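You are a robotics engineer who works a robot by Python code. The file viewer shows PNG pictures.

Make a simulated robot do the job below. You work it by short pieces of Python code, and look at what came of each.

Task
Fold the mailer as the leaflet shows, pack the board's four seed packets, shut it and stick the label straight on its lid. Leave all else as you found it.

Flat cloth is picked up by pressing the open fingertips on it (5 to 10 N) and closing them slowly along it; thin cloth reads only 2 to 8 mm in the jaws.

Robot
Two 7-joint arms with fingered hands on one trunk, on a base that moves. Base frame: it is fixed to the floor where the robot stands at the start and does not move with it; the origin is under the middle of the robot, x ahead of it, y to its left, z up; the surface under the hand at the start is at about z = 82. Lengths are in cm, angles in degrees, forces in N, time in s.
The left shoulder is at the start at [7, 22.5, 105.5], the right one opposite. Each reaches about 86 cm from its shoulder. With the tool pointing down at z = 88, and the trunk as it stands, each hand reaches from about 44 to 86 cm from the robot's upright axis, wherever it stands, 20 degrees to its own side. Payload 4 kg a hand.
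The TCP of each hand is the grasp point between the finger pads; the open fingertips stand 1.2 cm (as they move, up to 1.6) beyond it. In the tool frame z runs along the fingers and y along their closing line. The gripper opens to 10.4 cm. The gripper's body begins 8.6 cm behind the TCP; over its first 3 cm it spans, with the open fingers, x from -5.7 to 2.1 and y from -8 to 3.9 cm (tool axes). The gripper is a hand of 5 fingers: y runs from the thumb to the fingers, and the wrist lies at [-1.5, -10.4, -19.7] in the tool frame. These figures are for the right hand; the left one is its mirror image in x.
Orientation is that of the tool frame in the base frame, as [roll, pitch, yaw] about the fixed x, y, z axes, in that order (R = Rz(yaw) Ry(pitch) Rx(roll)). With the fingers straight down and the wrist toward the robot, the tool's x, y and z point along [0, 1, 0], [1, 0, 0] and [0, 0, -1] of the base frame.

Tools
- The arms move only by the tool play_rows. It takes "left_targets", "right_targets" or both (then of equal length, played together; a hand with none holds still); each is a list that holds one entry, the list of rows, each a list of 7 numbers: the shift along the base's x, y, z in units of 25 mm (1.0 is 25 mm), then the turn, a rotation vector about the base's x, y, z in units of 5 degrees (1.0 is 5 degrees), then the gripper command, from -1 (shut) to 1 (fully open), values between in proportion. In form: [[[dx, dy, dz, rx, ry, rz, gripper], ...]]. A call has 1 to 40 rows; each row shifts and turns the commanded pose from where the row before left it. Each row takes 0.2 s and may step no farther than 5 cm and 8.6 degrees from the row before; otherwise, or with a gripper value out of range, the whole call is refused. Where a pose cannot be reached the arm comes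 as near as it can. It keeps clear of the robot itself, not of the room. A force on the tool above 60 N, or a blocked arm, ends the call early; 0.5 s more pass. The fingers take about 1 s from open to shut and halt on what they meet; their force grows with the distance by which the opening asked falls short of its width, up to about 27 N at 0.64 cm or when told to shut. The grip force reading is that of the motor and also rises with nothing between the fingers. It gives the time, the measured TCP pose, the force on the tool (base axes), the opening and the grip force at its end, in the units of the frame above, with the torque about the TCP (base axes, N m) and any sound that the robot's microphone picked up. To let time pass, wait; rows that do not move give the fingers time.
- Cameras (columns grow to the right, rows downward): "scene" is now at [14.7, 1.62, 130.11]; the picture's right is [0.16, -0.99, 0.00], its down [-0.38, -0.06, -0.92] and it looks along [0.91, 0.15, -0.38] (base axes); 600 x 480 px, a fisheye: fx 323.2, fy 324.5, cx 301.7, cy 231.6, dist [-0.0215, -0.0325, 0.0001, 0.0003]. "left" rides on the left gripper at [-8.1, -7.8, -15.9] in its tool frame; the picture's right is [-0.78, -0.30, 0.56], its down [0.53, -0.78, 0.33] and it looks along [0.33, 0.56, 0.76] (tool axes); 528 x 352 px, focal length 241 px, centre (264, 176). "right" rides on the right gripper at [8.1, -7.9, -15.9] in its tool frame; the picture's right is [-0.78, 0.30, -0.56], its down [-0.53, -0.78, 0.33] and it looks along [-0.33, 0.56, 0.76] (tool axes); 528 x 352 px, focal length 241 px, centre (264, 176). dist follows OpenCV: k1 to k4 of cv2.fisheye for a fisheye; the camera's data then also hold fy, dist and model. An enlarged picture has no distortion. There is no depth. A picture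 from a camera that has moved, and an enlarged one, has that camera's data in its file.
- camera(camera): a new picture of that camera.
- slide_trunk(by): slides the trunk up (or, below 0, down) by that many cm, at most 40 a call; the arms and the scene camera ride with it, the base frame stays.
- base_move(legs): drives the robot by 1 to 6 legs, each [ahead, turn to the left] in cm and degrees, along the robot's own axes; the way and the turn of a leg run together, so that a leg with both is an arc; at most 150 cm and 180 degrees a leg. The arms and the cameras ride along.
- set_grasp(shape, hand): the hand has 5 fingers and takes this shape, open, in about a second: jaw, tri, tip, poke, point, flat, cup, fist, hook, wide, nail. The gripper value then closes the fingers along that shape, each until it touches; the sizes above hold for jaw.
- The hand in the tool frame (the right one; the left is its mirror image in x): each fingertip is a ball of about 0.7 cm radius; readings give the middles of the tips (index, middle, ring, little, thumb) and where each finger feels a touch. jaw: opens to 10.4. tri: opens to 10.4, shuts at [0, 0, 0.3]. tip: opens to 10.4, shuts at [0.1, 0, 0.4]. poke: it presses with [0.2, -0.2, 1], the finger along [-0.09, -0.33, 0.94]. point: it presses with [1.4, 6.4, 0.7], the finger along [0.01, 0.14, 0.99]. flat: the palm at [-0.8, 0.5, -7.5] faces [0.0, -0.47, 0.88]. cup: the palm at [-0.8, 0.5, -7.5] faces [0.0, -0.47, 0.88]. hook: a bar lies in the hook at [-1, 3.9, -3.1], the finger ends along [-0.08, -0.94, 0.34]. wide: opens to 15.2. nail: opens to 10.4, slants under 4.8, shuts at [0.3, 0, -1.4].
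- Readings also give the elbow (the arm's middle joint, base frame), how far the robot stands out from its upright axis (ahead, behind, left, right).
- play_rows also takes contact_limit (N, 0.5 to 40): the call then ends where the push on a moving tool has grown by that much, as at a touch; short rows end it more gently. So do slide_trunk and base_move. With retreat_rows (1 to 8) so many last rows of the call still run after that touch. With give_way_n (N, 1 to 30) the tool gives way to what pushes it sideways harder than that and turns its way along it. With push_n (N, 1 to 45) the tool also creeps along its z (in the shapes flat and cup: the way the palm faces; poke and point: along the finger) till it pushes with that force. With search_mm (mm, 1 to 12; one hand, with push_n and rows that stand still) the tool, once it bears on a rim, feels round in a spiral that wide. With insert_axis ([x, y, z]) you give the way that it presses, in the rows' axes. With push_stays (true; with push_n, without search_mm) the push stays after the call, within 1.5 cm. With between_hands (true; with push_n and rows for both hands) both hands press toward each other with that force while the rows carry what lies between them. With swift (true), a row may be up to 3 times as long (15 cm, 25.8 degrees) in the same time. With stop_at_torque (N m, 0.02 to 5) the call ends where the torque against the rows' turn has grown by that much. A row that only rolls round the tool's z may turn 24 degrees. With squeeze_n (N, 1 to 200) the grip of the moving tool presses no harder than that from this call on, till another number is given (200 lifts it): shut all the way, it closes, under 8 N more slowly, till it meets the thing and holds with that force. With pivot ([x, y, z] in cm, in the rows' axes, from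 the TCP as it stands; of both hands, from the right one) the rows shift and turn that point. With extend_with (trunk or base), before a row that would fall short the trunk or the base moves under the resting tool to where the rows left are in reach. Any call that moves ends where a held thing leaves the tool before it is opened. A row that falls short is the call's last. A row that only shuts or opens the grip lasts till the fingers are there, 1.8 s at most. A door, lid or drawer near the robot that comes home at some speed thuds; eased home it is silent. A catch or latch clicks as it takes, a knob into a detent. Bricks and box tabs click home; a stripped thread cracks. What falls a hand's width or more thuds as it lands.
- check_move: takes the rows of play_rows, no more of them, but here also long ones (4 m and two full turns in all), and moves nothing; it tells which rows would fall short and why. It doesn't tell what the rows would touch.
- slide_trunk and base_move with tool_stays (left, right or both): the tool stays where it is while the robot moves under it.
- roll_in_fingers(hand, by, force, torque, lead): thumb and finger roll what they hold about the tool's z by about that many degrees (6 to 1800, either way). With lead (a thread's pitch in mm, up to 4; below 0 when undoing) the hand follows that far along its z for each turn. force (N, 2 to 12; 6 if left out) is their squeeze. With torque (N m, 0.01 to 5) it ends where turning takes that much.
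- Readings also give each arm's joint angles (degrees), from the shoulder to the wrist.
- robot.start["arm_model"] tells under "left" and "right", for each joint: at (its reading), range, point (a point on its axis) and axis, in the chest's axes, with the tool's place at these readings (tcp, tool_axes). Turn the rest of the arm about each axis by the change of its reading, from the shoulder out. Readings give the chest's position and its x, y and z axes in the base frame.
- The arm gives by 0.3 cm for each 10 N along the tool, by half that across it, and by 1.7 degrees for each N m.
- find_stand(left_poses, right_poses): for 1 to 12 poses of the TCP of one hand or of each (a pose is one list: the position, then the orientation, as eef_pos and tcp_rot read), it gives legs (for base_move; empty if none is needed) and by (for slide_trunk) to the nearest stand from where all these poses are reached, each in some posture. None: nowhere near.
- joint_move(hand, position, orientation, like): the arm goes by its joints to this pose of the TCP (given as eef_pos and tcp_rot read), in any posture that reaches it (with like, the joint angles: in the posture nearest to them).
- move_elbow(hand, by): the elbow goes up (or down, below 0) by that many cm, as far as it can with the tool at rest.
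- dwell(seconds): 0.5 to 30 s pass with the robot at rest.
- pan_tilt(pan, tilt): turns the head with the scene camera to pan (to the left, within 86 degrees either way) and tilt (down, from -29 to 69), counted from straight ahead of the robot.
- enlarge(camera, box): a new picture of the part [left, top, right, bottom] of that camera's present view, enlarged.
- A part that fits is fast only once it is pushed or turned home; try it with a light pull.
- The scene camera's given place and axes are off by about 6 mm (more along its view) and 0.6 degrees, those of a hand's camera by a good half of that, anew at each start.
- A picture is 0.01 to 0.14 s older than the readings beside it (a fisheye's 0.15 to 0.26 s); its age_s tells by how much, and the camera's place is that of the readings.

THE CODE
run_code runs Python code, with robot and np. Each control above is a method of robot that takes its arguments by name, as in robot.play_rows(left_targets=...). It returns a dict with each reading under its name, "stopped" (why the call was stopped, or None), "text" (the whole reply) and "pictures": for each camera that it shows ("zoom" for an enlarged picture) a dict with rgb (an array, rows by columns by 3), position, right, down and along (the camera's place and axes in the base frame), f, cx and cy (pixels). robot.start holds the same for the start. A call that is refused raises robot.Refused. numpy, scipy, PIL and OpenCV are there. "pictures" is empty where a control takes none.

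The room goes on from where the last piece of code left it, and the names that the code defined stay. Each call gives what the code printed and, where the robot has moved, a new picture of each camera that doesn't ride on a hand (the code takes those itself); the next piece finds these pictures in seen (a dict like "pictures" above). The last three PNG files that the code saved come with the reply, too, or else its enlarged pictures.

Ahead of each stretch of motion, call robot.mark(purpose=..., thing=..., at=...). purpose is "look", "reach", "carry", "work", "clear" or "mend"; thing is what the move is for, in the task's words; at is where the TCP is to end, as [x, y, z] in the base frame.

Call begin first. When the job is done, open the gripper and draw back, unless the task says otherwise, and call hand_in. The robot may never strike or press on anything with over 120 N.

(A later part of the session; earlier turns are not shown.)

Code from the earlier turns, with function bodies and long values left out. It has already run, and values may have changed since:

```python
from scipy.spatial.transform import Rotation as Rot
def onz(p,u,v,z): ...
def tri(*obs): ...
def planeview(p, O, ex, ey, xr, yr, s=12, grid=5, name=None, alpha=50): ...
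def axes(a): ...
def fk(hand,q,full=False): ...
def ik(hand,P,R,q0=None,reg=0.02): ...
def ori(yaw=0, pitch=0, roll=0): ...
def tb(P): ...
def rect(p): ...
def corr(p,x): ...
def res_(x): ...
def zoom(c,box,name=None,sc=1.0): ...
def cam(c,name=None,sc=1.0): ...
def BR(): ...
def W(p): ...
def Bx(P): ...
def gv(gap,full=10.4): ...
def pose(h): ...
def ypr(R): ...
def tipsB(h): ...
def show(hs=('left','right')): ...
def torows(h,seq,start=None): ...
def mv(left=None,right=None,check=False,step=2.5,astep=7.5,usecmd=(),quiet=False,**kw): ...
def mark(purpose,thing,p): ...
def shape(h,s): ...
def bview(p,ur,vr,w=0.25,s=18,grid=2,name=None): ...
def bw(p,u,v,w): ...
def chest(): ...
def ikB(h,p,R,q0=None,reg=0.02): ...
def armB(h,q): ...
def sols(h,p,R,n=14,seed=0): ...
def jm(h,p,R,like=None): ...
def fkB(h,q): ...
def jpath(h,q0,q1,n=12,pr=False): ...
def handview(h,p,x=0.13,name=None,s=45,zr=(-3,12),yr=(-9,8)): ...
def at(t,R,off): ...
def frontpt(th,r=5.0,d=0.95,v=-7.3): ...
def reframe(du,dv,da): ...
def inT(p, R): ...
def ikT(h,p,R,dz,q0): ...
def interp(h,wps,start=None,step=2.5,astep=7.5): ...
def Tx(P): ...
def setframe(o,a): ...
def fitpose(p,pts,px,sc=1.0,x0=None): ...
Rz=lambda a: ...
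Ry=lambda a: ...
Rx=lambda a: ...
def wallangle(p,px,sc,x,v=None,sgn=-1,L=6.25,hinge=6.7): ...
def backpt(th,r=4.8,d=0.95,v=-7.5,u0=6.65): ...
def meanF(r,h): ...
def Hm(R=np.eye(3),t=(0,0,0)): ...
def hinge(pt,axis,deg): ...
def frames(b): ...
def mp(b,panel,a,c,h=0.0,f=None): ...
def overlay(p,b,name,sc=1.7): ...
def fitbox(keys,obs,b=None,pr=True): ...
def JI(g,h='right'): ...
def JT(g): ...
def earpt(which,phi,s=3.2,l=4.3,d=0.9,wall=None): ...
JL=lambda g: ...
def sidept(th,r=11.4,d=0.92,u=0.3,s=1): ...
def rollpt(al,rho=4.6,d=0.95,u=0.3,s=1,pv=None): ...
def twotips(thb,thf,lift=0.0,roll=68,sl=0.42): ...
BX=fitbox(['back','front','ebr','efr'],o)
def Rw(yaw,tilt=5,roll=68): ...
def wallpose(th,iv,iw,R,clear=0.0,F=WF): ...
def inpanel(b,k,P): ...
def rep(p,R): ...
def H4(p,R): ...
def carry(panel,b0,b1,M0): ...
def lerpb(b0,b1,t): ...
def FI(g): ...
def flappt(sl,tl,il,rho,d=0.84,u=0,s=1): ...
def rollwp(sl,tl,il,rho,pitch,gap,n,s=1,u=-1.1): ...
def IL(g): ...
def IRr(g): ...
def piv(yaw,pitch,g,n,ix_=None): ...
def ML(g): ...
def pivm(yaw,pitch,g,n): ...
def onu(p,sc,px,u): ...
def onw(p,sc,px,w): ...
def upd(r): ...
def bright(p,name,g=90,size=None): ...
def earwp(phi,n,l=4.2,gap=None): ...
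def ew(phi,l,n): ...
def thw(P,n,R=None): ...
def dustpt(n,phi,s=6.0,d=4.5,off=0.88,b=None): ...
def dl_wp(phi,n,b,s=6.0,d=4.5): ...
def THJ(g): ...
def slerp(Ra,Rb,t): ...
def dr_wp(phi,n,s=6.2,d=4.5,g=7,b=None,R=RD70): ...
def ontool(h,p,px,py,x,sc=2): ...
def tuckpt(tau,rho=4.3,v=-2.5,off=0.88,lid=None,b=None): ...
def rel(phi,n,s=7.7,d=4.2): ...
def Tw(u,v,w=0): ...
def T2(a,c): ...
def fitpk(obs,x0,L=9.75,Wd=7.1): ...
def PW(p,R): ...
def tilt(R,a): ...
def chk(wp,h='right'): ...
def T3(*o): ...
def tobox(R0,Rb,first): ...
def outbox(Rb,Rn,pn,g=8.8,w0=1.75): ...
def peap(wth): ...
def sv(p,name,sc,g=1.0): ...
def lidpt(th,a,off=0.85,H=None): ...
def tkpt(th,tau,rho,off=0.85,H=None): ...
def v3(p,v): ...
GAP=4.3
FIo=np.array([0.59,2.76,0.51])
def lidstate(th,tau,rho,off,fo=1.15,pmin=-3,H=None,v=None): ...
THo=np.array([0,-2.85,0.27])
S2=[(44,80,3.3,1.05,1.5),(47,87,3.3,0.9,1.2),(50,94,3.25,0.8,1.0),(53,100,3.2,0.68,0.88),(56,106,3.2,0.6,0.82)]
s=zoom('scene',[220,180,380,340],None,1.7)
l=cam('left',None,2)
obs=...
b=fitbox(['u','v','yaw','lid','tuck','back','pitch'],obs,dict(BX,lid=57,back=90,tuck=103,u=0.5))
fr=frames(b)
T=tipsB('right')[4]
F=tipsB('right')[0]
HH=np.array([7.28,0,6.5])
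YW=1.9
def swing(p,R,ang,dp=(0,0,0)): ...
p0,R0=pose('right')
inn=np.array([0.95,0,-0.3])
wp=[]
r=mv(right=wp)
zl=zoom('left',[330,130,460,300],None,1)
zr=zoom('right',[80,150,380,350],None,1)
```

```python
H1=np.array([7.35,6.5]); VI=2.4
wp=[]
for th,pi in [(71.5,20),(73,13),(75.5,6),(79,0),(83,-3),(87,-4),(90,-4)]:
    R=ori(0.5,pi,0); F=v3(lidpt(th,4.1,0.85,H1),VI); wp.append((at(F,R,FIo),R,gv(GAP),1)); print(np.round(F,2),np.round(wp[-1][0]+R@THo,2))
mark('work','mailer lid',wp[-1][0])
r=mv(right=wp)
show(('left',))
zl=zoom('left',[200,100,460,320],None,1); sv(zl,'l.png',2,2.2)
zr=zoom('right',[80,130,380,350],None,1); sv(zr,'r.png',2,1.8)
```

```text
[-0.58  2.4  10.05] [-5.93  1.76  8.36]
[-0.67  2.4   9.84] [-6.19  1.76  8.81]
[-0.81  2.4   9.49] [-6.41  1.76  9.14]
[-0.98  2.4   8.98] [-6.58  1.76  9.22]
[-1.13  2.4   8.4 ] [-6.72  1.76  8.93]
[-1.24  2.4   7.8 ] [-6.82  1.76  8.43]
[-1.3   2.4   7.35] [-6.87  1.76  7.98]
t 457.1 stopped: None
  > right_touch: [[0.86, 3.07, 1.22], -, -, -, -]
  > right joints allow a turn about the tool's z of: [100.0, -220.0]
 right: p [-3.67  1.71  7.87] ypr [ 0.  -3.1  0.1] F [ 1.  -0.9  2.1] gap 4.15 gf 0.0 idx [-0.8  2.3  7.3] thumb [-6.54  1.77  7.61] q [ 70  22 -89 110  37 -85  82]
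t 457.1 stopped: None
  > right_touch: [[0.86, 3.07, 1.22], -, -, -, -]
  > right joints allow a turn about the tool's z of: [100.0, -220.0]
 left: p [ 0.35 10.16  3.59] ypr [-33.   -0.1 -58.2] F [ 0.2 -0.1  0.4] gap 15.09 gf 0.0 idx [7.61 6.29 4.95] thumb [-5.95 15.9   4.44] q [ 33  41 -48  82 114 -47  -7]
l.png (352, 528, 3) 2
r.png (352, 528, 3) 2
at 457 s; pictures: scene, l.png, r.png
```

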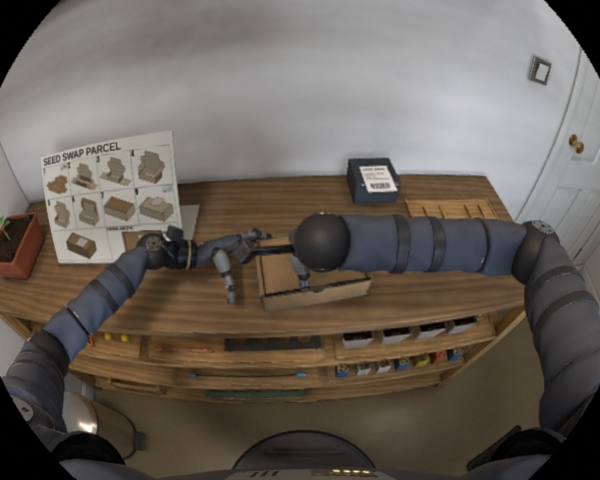

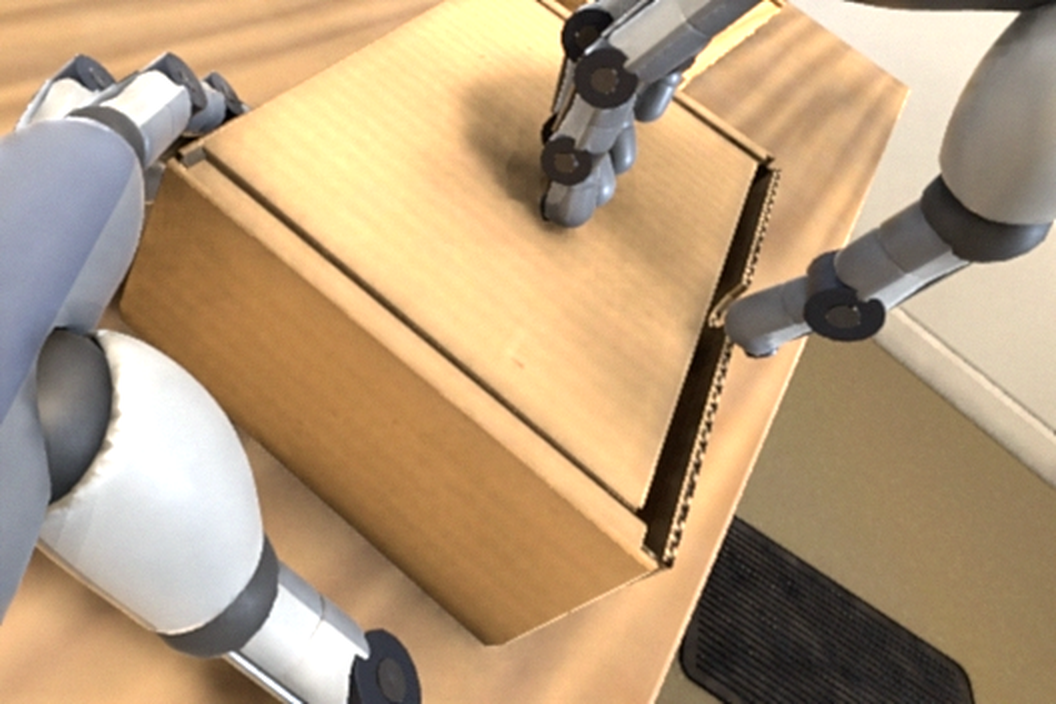

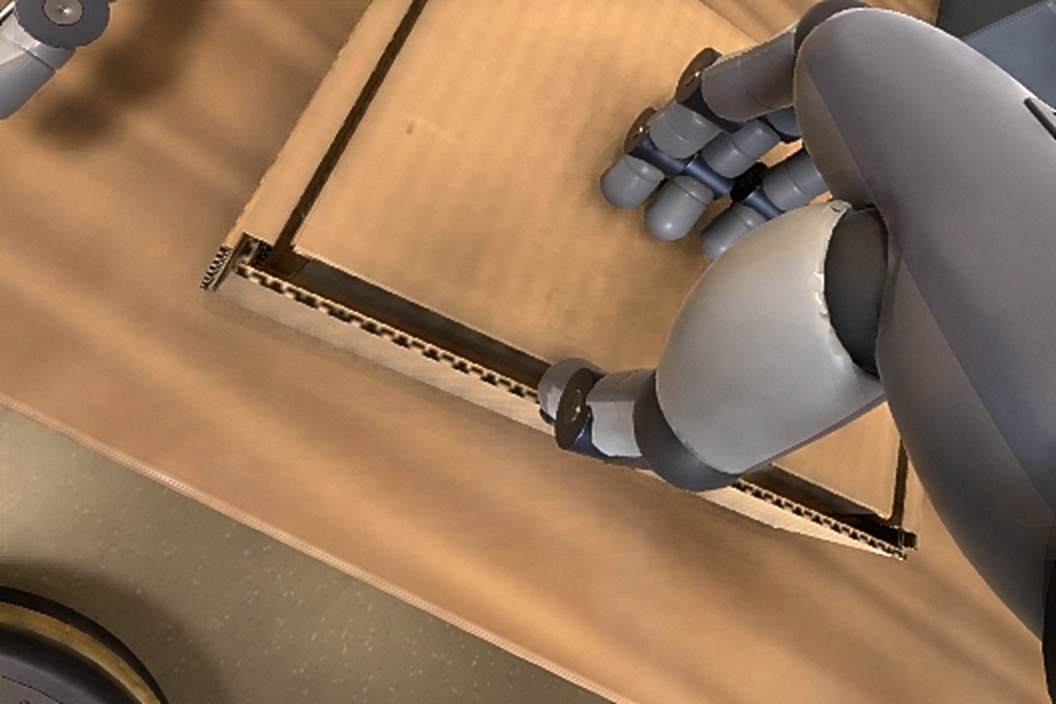

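```python
p0,R0=pose('right')
r=mv(right=[(p0+[0,0,-0.55],R0,gv(GAP),3)],contact_limit=5)
zl=zoom('left',[205,0,335,87],None,1); sv(zl,'l.png',2,1.8)
zs=zoom('scene',[340,150,410,220],None,1); sv(zs,'s.png',1.7,1.3)
zr=zoom('right',[80,130,380,350],None,1); sv(zr,'r.png',2,1.8)
```

```text
t 458.6 stopped: stopped in row 3 (right hand): the force on the tool changed by as much as was asked; the commanded pose now lies on the row's line, as far along as the tool got
  > right_touch: [[0.96, 3.04, 1.19], -, -, -, -]
  > right joints allow a turn about the tool's z of: [100.0, -230.0]
  > stopped in row 3 (right hand): the force on the tool changed by as much as was asked; the commanded pose now lies on the row's line, as far along as the tool got
 right: p [-3.86  1.9   7.84] ypr [ 0.2 -3.2  0.4] F [0.2 1.1 1.5] gap 4.15 gf 0.1 idx [-0.99  2.5   7.27] thumb [-6.73  1.95  7.59] q [ 70  22 -89 111  37 -85  82]
l.png (352, 528, 3) 2
s.png (600, 600, 3) 1.7
r.png (352, 528, 3) 2
at 459 s; pictures: scene, l.png, s.png, r.png
```

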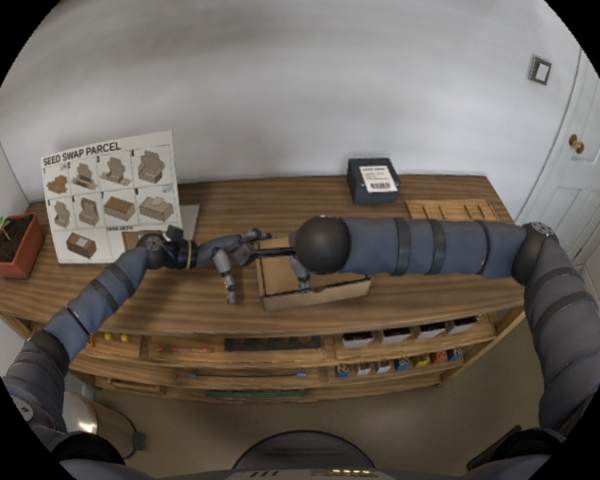

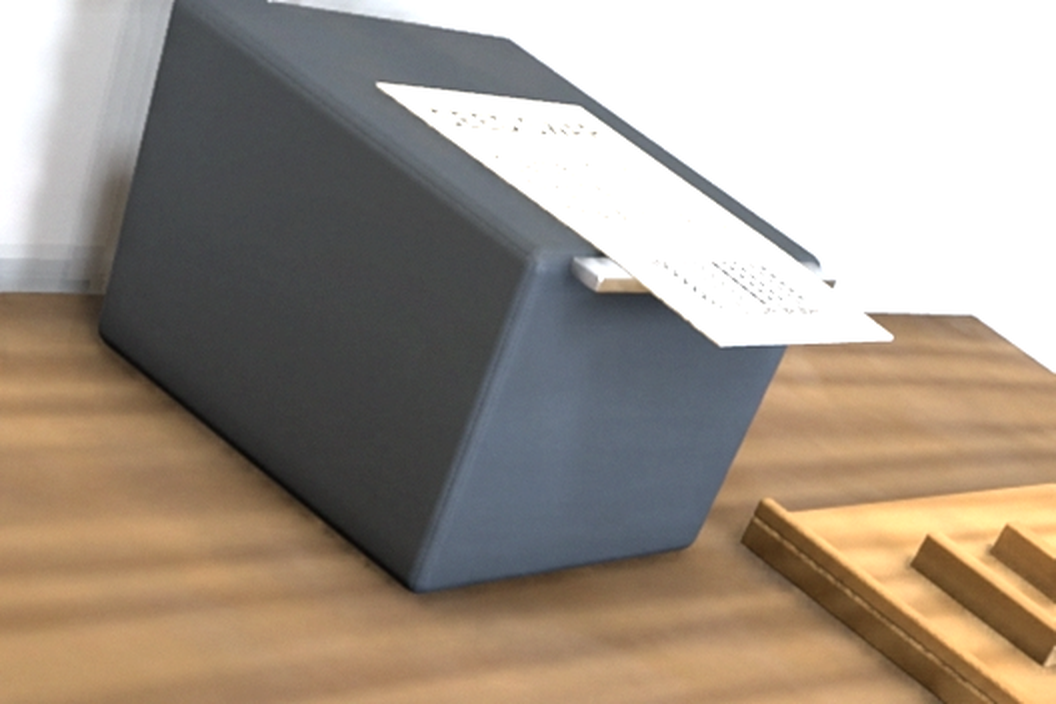

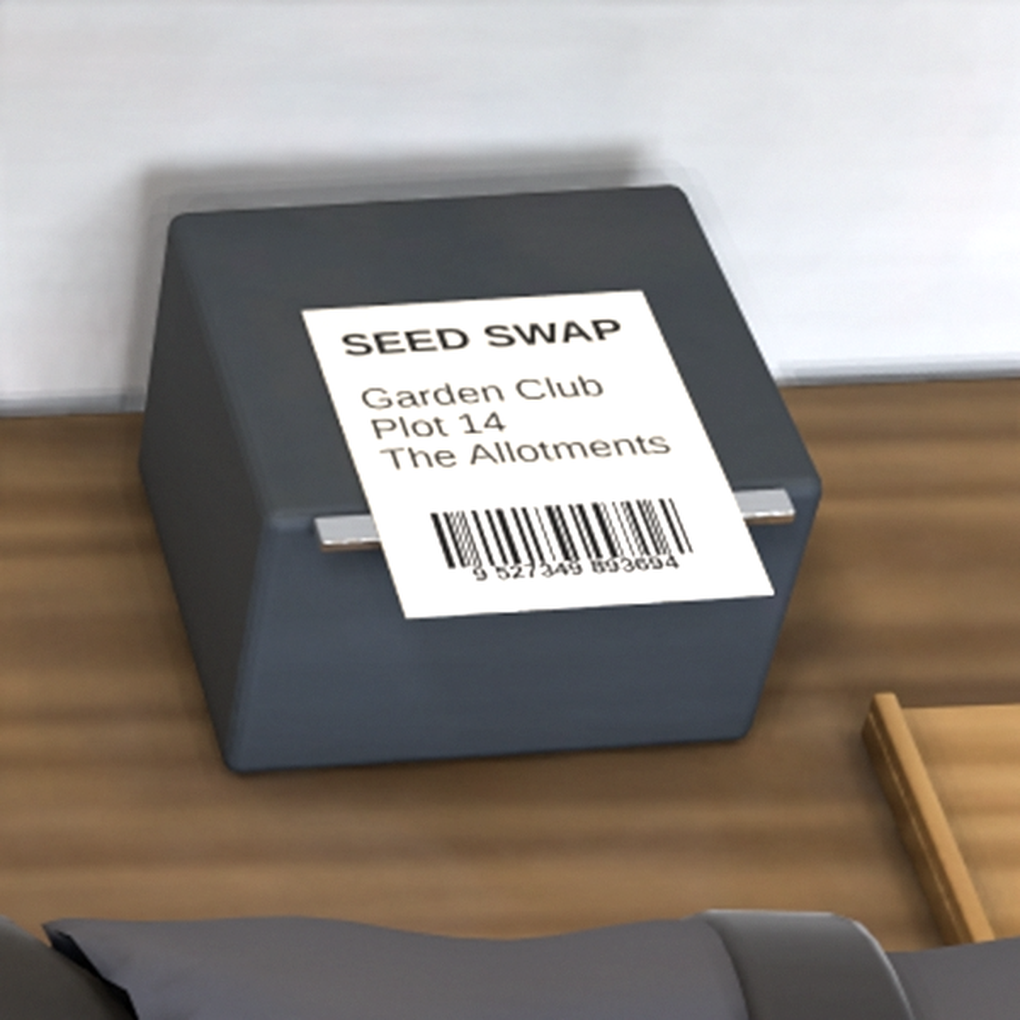

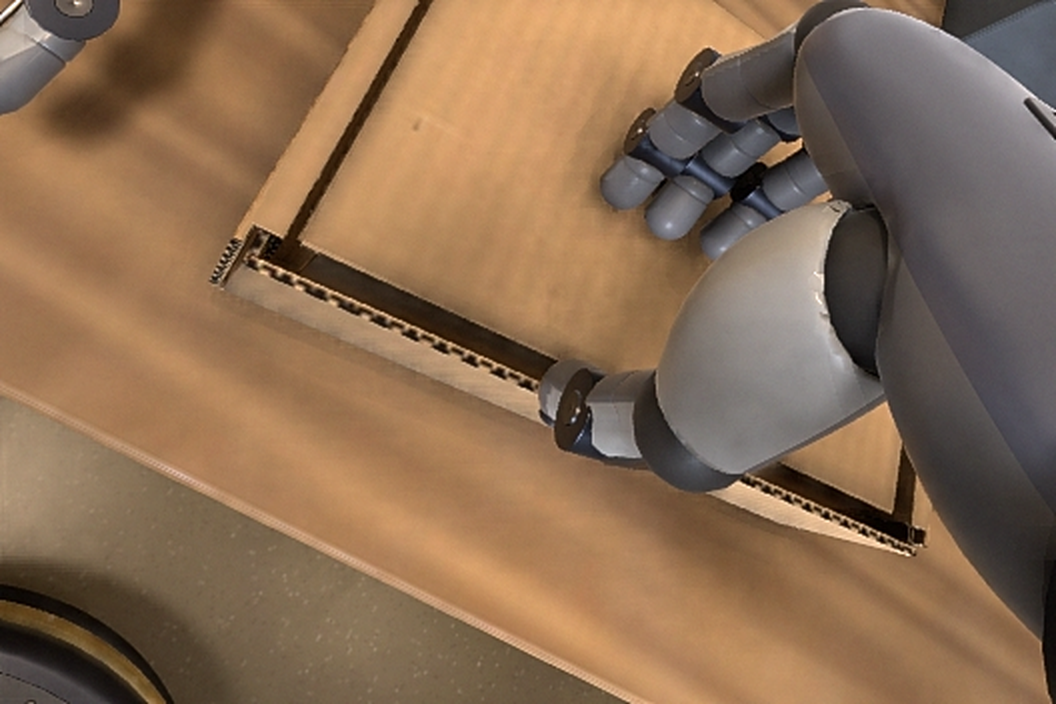

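```python
LB={}
for k,a,c in [('fl',(376,83),(302,311)),('fr',(580,106),(641,291)),('nr',(893,339),(774,594)),('nl',(721,346),(407,617)),('bar',(598,280),(321,541)),('flb',(417,590),(235,772)),('flt',(537,252),(270,518)),('frb',(692,547),(748,738))]:
    X=T3((zl,2,a),(zs,1.7,c)); print(k,X); LB[k]=X[0]
for z0 in (7.0,7.1,7.2):
    P=np.array([Bx(onz(zs,a/1.7,c/1.7,82+z0)) for a,c in [(302,311),(641,291),(774,594),(407,617)]]); print(z0,np.round(P[:,:2],2).tolist(),np.round(np.linalg.norm(P-np.roll(P,1,0),axis=1),2))
import cv2
src=np.float32([(256,369),(751,346),(806,626),(321,647)])
# homography from box outline (21.9 x 13.7)
Hh_=cv2.getPerspectiveTransform(np.float32([(256,369),(751,346),(802,624),(321,647)]),np.float32([(10.94,6.84),(-10.94,6.84),(-10.94,-6.84),(10.94,-6.84)]))
print(cv2.perspectiveTransform(np.float32([[(471,397),(642,390),(683,593),(516,603)]]),Hh_))
```

```text
fl (array([ 27.57, -17.02,   7.66]), array([0.05, 0.05]))
fr (array([ 27.31, -24.52,   7.68]), array([0.06, 0.06]))
nr (array([ 17.49, -24.29,   7.48]), array([0.05, 0.05]))
nl (array([ 17.72, -16.77,   7.48]), array([0.05, 0.05]))
bar (array([ 20.2 , -15.63,   7.49]), array([0.06, 0.06]))
flb (array([ 21.06, -14.9 ,   0.34]), array([0.01, 0.01]))
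flt (array([ 21.15, -14.78,   7.47]), array([0., 0.]))
frb (array([ 20.71, -26.45,   0.29]), array([0.05, 0.05]))
7.0 [[28.5, -17.33], [28.28, -24.95], [18.09, -24.59], [18.32, -17.0]] [10.18  7.62 10.19  7.6 ]
7.1 [[28.37, -17.28], [28.15, -24.89], [17.98, -24.54], [18.21, -16.95]] [10.16  7.61 10.17  7.59]
7.2 [[28.24, -17.24], [28.02, -24.83], [17.87, -24.48], [18.1, -16.91]] [10.14  7.59 10.15  7.57]
[[[ 1.8029742  5.033884 ]
  [-5.7795105  4.98723  ]
  [-5.840491  -5.0066047]
  [ 1.7501096 -5.108307 ]]]
at 459 s; pictures: none, as the robot has not moved
```

```python
RLp=ori(-68,15,-12)
Rl=ori(2,62,0)
mid=np.array([19.35,-21.8,7.25])
pg=at(mid,Rl,(0,0,0.35)); print(pg, 'wrist',pg+Rl@[-1.5,-10.4,-19.7],'cam',pg+Rl@[8.1,-7.9,-15.9])
pre=pg+[-4.2,0,1.2]
p0,R0=pose('right'); pl,Rl0=pose('left')
wr=[(p0+[0,0,1.5],R0,gv(4.3),1),((-2.5,-2,12),slerp(R0,Rl,0.12),gv(4.3),2),((2,-12,13.5),slerp(R0,Rl,0.45),gv(4.3),4),((9,-20.5,12),slerp(R0,Rl,0.85),gv(4.3),5)]
wl=[(pl+[0.9,0.4,0.5],Rl0,1,1),((1.8,12,8),slerp(Rl0,RLp,0.1),1,3),((3,10,13),slerp(Rl0,RLp,0.6),0.5,5),((4,7,14),RLp,0,3)]
mv(left=wl,right=wr+[(pre,Rl,gv(3),3),(pg,Rl,gv(3),3)],check=True)
chk(wl+[((5,-2,7.5),RLp,0)],'left')
```

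```text
[ 19.0411566  -21.81078505   7.41431505] wrist [ -3.16949571 -24.08731244   7.48024987] cam [  1.02159001 -14.33510487   7.90362691]
18 rows: every row is in reach
left fingertips at the last pose, as now bent (base frame): [[64.1, 19.2, 99.6], [65.9, 19.3, 99.2], [67.5, 19.6, 99.1], [69.4, 20.9, 100.5], [61.9, 35.1, 95.4]]
right fingertips at the last pose, as now bent (base frame): [[72.2, -4.9, 91.6], [71.7, -6.5, 91.5], [71.1, -8.0, 91.8], [69.8, -9.2, 92.6], [69.3, -4.8, 86.6]]
17 every row is in reach
at 459 s; pictures: scene
```

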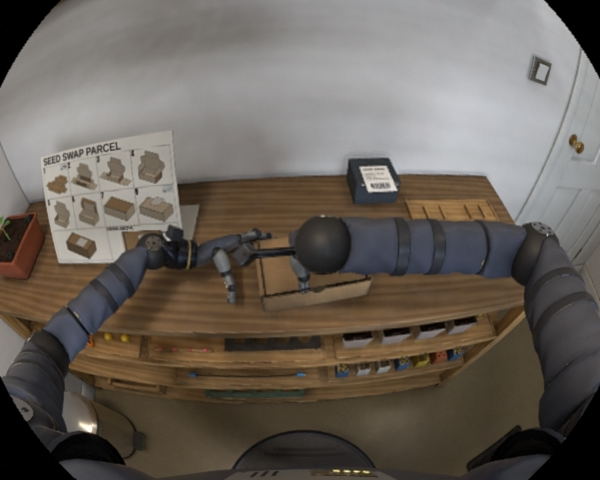

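```python
Rl=ori(5,62,0)
mid=np.array([19.35,-21.9,7.25]); pg=at(mid,Rl,(0,0,0.35))
wr=[(p0+[0,0,1.5],R0,gv(4.3),1),((-2.5,-2,12),slerp(R0,Rl,0.12),gv(5),2),((2,-12,13.5),slerp(R0,Rl,0.45),gv(7),4),((9,-21.5,12),slerp(R0,Rl,0.88),gv(10),5)]
wl=[(pl+[0.9,0.4,0.5],Rl0,1,1),((1.8,12,8),slerp(Rl0,RLp,0.1),1,3),((3,10.5,13),slerp(Rl0,RLp,0.6),0.3,5),((4,8,14),RLp,-0.3,3)]
mark('reach','label',pg)
r=mv(left=wl,right=wr)
shape('right','tri')
s=zoom('scene',[235,200,395,330],None,1); sv(s,'s.png',1.7,1.3)
l=cam('left','l.png',2); r=cam('right','r.png',2)
```

```text
t 461.5 stopped: None
  > left joints allow a turn about the tool's z of: [150.0, -180.0]
  > right joints allow a turn about the tool's z of: [200.0, -100.0]
 left: p [ 4.13  8.06 14.11] ypr [-67.7  15.1 -11.9] F [ 0.3 -0.1  0.6] gap 5.81 gf 1.8 idx [ 4.99  4.67 14.77] thumb [ 2.56 11.1  12.84] q [ 53  41 -54  95  90 -54 -18]
 right: p [  9.36 -21.39  11.92] ypr [ 4.1 53.9  0.4] F [0.4 0.3 0.5] gap 9.73 gf 0.0 idx [ 12.79 -20.59  15.97] thumb [  6.13 -21.53   7.18] q [ 51  54 -83 102 -51 -44 120]
s.png (600, 600, 3) 1.7
at 463 s; pictures: scene, s.png, l.png, r.png
```

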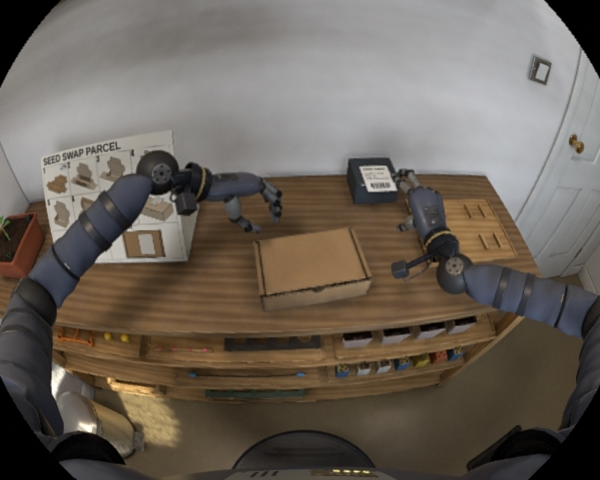

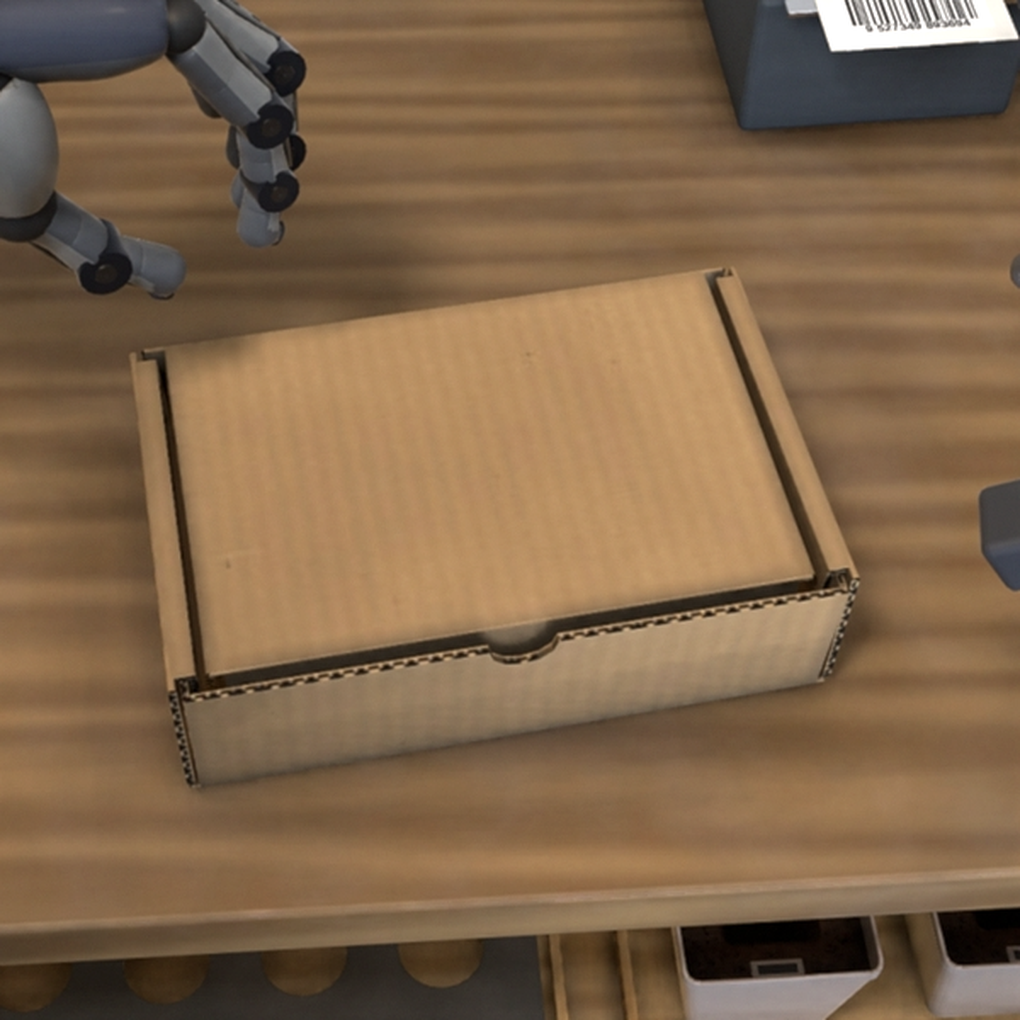

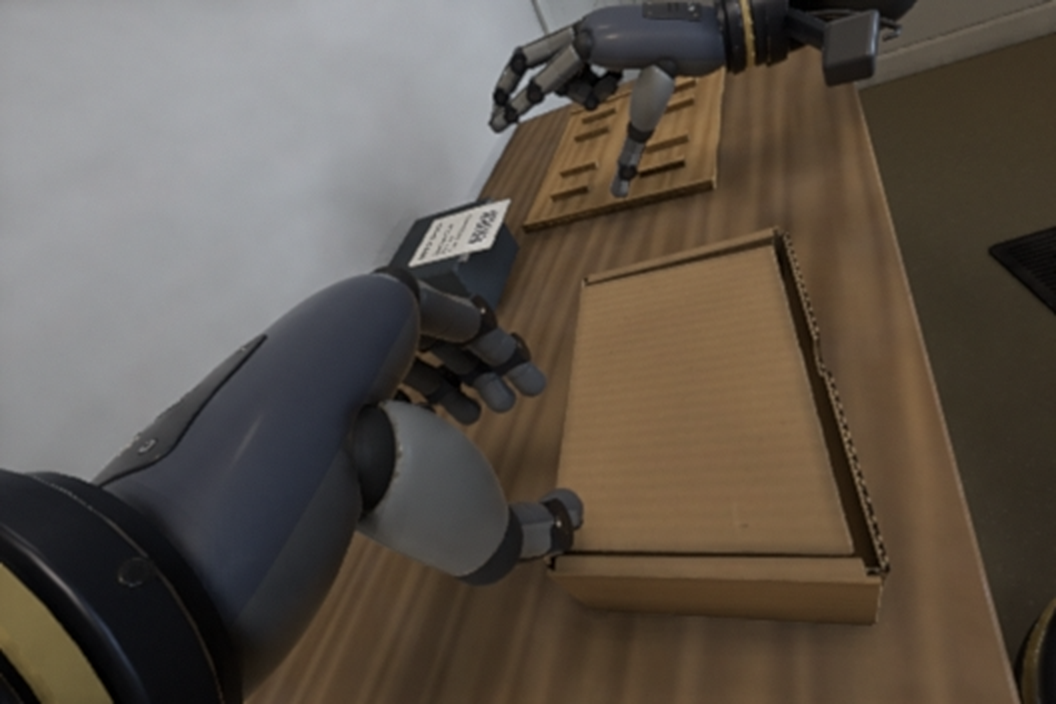

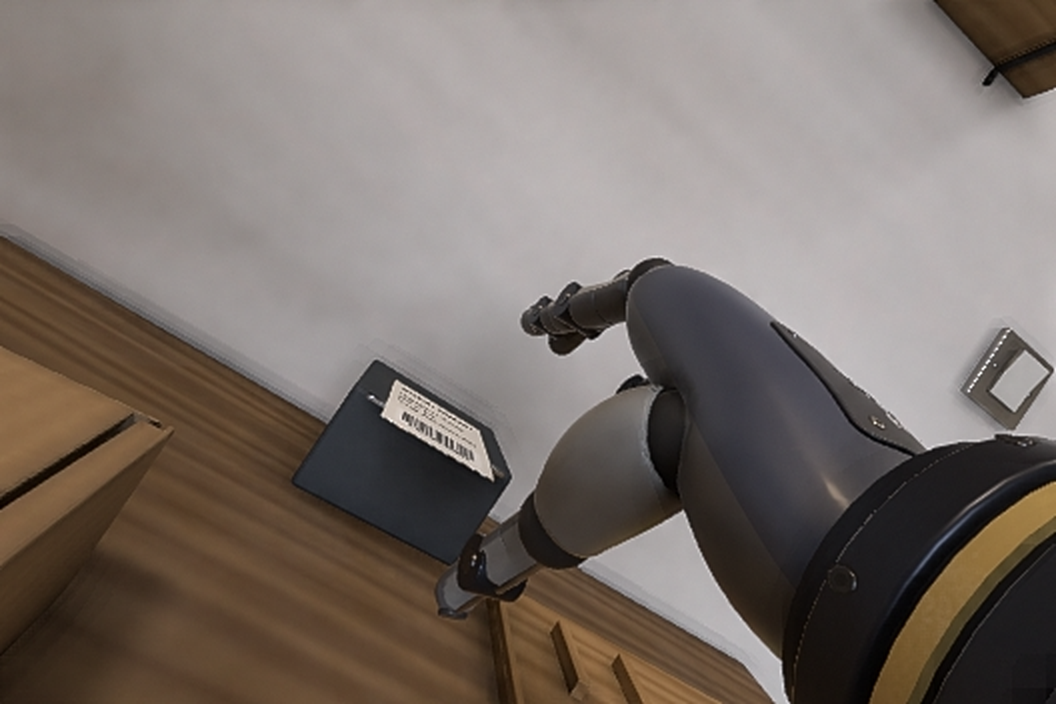

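```python
obs=[(s,1.7,'lid',(25.65,9.6,-0.14),(205,676)),(s,1.7,'lid',(25.65,-9.6,-0.14),(815,578)),(s,1.7,'back',(13,10.45,0),(142,351)),(s,1.7,'back',(13,-10.45,0),(724,269)),(s,1.7,'front',(-13,10.45,0),(186,697)),(s,1.7,'front',(-13,-10.45,0),(848,590)),(s,1.7,'front',(-6.7,10.45,-0.14),(198,787)),(s,1.7,'front',(-6.7,-10.45,-0.14),(818,684)),
(l,2,'lid',(25.65,9.6,-0.14),(853,554)),(l,2,'lid',(25.65,-9.6,-0.14),(772,243)),(l,2,'front',(-13,10.45,0),(886,571)),(l,2,'back',(13,-10.45,0),(585,280)),(r,2,'back',(13,-10.45,0),(155,421))]
b=fitbox(['u','v','yaw','lid','back','front'],obs,dict(BX,lid=92,back=88,tuck=90,u=0.8,yaw=2))
print('lid corners',[np.round(mp(b,'lid',a,c,-0.14),2) for a,c in [(13,9.6),(13,-9.6),(25.65,9.6),(25.65,-9.6)]])
print(T3((s,1.7,(205,676)),(l,2,(853,554))),T3((s,1.7,(815,578)),(l,2,(772,243))),T3((s,1.7,(724,269)),(l,2,(585,280)),(r,2,(155,421))))
zr=zoom('right',[170,170,275,255],None,1); sv(zr,'r.png',2,1.2)
zl=zoom('left',[190,85,280,145],None,1); sv(zl,'l.png',2,1.2)
zs=zoom('scene',[340,150,410,220],None,1); sv(zs,'s.png',1.7,1.1)
```

```text
{'u': 0.52, 'v': -0.34, 'yaw': 3.52, 'lid': 90.56, 'back': 91.18, 'front': 87.43} res cm [0.35 0.29 0.15 0.12 0.15 0.15 0.16 0.05 0.07 0.22 0.31 0.15 0.14]
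lid corners [array([6.48, 9.64, 6.58]), array([ 7.66, -9.52,  6.58]), array([-6.14,  8.86,  6.2 ]), array([ -4.96, -10.3 ,   6.2 ])]
(array([-6.19,  8.92,  5.94]), array([0.17, 0.17])) (array([ -5.08, -10.44,   6.17]), array([0.17, 0.17])) (array([  7.73, -10.31,   6.54]), array([0.04, 0.09, 0.1 ]))
r.png (352, 528, 3) 2
l.png (352, 528, 3) 2
s.png (600, 600, 3) 1.7
at 463 s; pictures: r.png, l.png, s.png
```

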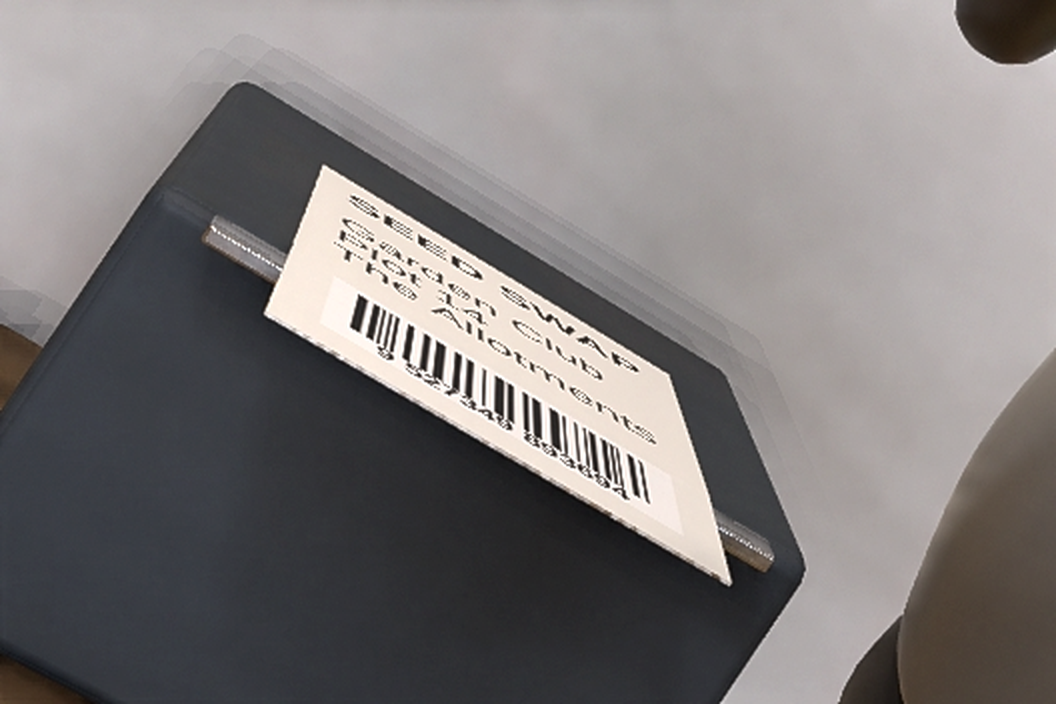

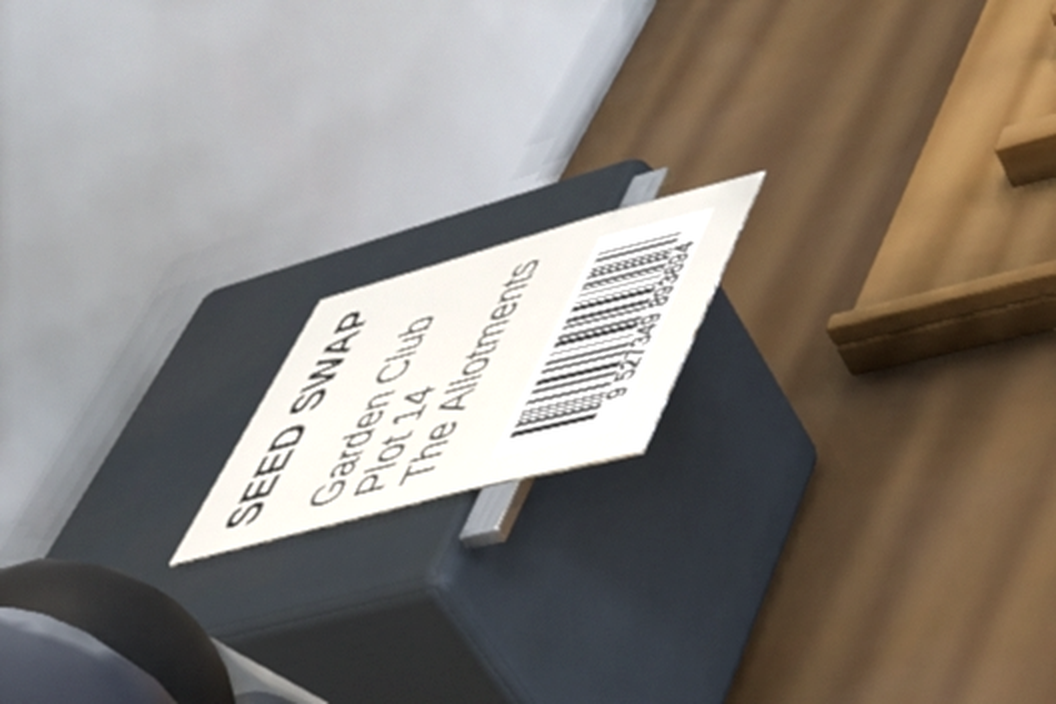

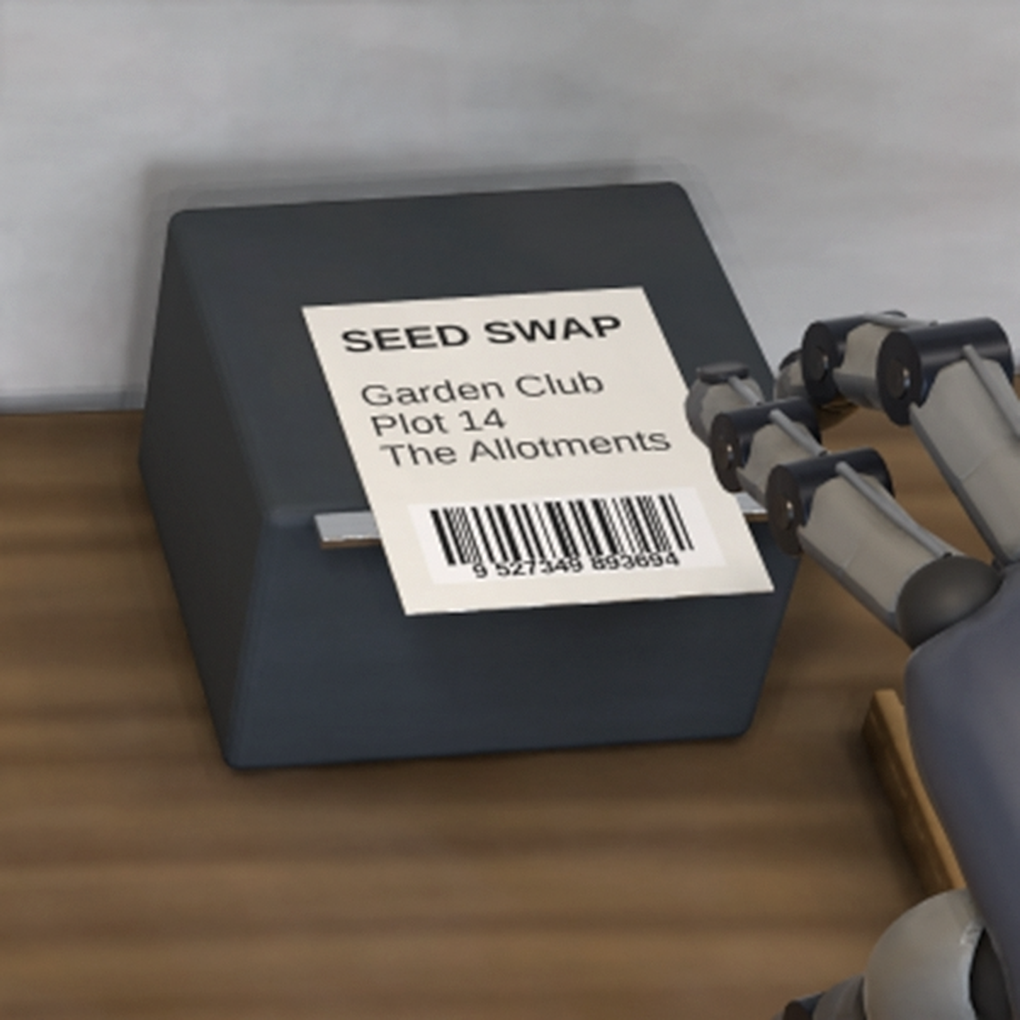

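```python
BXc=dict(b)
for k,a,c,e in [('fl',(323,166),(170,565),(302,307)),('fr',(668,375),(320,300),(642,287)),('nr',(731,583),(766,171),(774,591)),('nl',(264,314),(644,453),(406,614)),('bar',(210,226),(499,531),(320,539))]:
    X=T3((zr,2,a),(zl,2,c),(zs,1.7,e)); print(k,X,T3((zr,2,a),(zl,2,c))[0],T3((zr,2,a),(zs,1.7,e))[0]); LB[k]=X[0]
```

```text
fl (array([ 27.7 , -17.13,   7.56]), array([0.05, 0.06, 0.08])) [ 27.66 -17.15   7.55] [ 27.92 -17.15   7.47]
fr (array([ 27.44, -24.61,   7.6 ]), array([0.03, 0.04, 0.05])) [ 27.39 -24.6    7.59] [ 27.59 -24.65   7.54]
nr (array([ 17.56, -24.31,   7.46]), array([0.03, 0.02, 0.01])) [ 17.55 -24.3    7.46] [ 17.63 -24.33   7.42]
nl (array([ 17.85, -16.84,   7.39]), array([0.05, 0.05, 0.05])) [ 17.83 -16.86   7.38] [ 17.99 -16.85   7.3 ]
bar (array([ 20.25, -15.71,   7.43]), array([0.06, 0.06, 0.09])) [ 20.23 -15.75   7.42] [ 20.46 -15.72   7.32]
at 463 s; pictures: none, as the robot has not moved
```

```python
mid=np.array([19.0,-21.7,7.52]); pg=at(mid,Rl,(0,0,0.35))
mark('reach','label',pg)
r=mv(right=[(pg+[-5.0,-0.3,1.6],Rl,gv(4.5),3),(pg+[-2.2,-0.15,0.25],Rl,gv(2.8),2),(pg,Rl,gv(2.6),3)])
print(np.round(tipsB('right'),2))
zr=zoom('right',[170,130,340,290],None,1); sv(zr,'r.png',2,1.3)
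zl=zoom('left',[200,65,300,145],None,1); sv(zl,'l.png',2,1.3)
```

```text
t 465.0 stopped: None
  > right joints allow a turn about the tool's z of: [300.0, -120.0]
 right: p [ 18.38 -21.87   7.42] ypr [ 5.2 61.9 -0.1] F [-0.1 -0.2  0.4] gap 2.5 gf 0.0 idx [ 19.36 -21.01   8.81] thumb [ 17.68 -21.75   5.7 ] q [ 51  37 -83  69 -79 -42 148]
[[ 19.36 -21.01   8.81]
 [ 19.59 -22.71   8.87]
 [ 13.31 -24.79   9.41]
 [ 12.92 -26.02   9.64]
 [ 17.68 -21.75   5.7 ]]
r.png (352, 528, 3) 2
l.png (352, 528, 3) 2
at 465 s; pictures: scene, r.png, l.png
```

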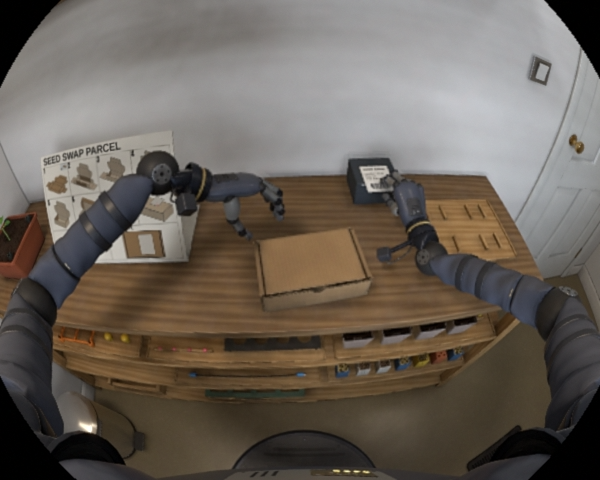

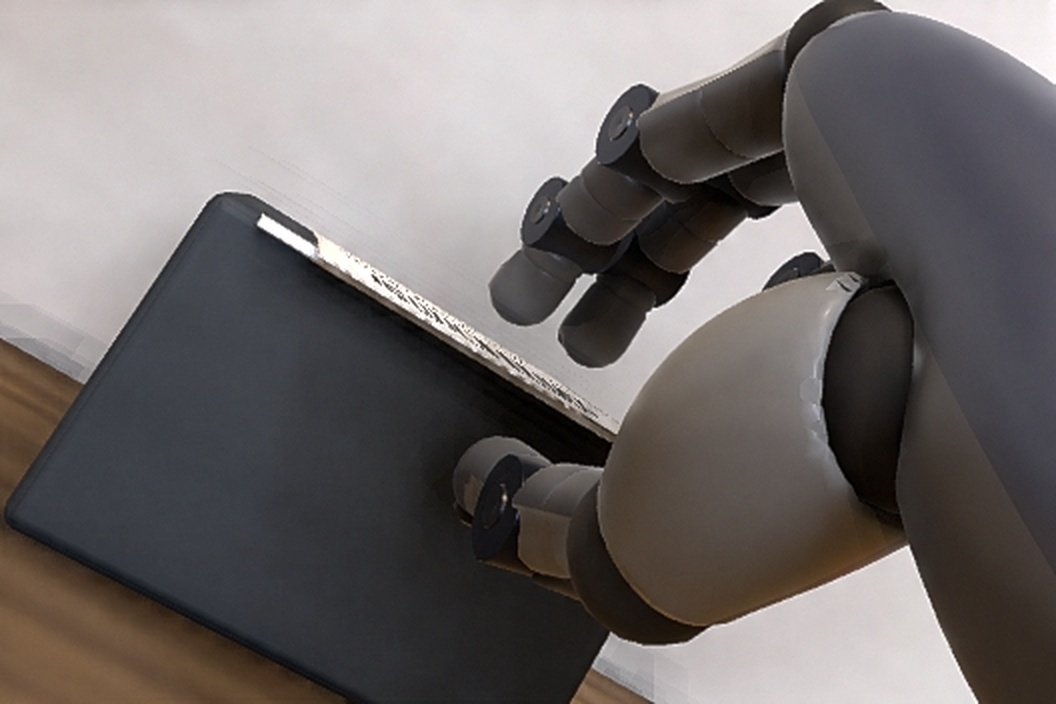

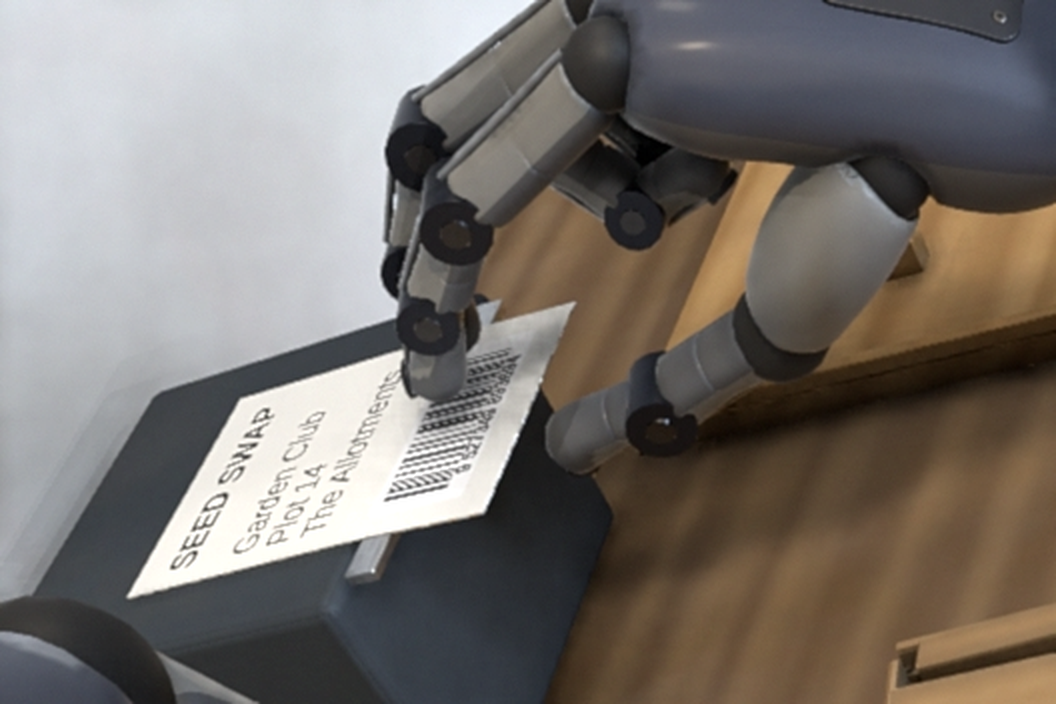

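```python
p0,R0=pose('right')
r=mv(right=[(p0+[0.42,0.1,0.27],R0,gv(1.6),2),(p0+[0.42,0.1,0.27],R0,-1,1)],squeeze_n=10)
print(np.round(tipsB('right'),2))
zr=zoom('right',[170,130,340,290],None,1); sv(zr,'r.png',2,1.3)
zl=zoom('left',[200,65,300,145],None,1); sv(zl,'l.png',2,1.3)
```

```text
t 467.0 stopped: None
  > right_touch: [[0.92, 0.21, 0.55], [-0.73, 0.23, 0.58], -, -, [0.01, -0.16, -0.25]]
  > right joints allow a turn about the tool's z of: [300.0, -120.0]
 right: p [ 18.86 -21.86   7.93] ypr [ 5.1 61.9 -0.2] F [0.1 0.3 1.1] gap 0.02 gf 9.8 idx [ 19.44 -20.95   8.37] thumb [ 18.81 -21.91   7.22] q [ 51  37 -83  69 -78 -41 148]
[[ 19.44 -20.95   8.37]
 [ 19.69 -22.75   8.41]
 [ 13.78 -24.77   9.93]
 [ 13.26 -26.    10.14]
 [ 18.81 -21.91   7.22]]
r.png (352, 528, 3) 2
l.png (352, 528, 3) 2
at 467 s; pictures: scene, r.png, l.png
```

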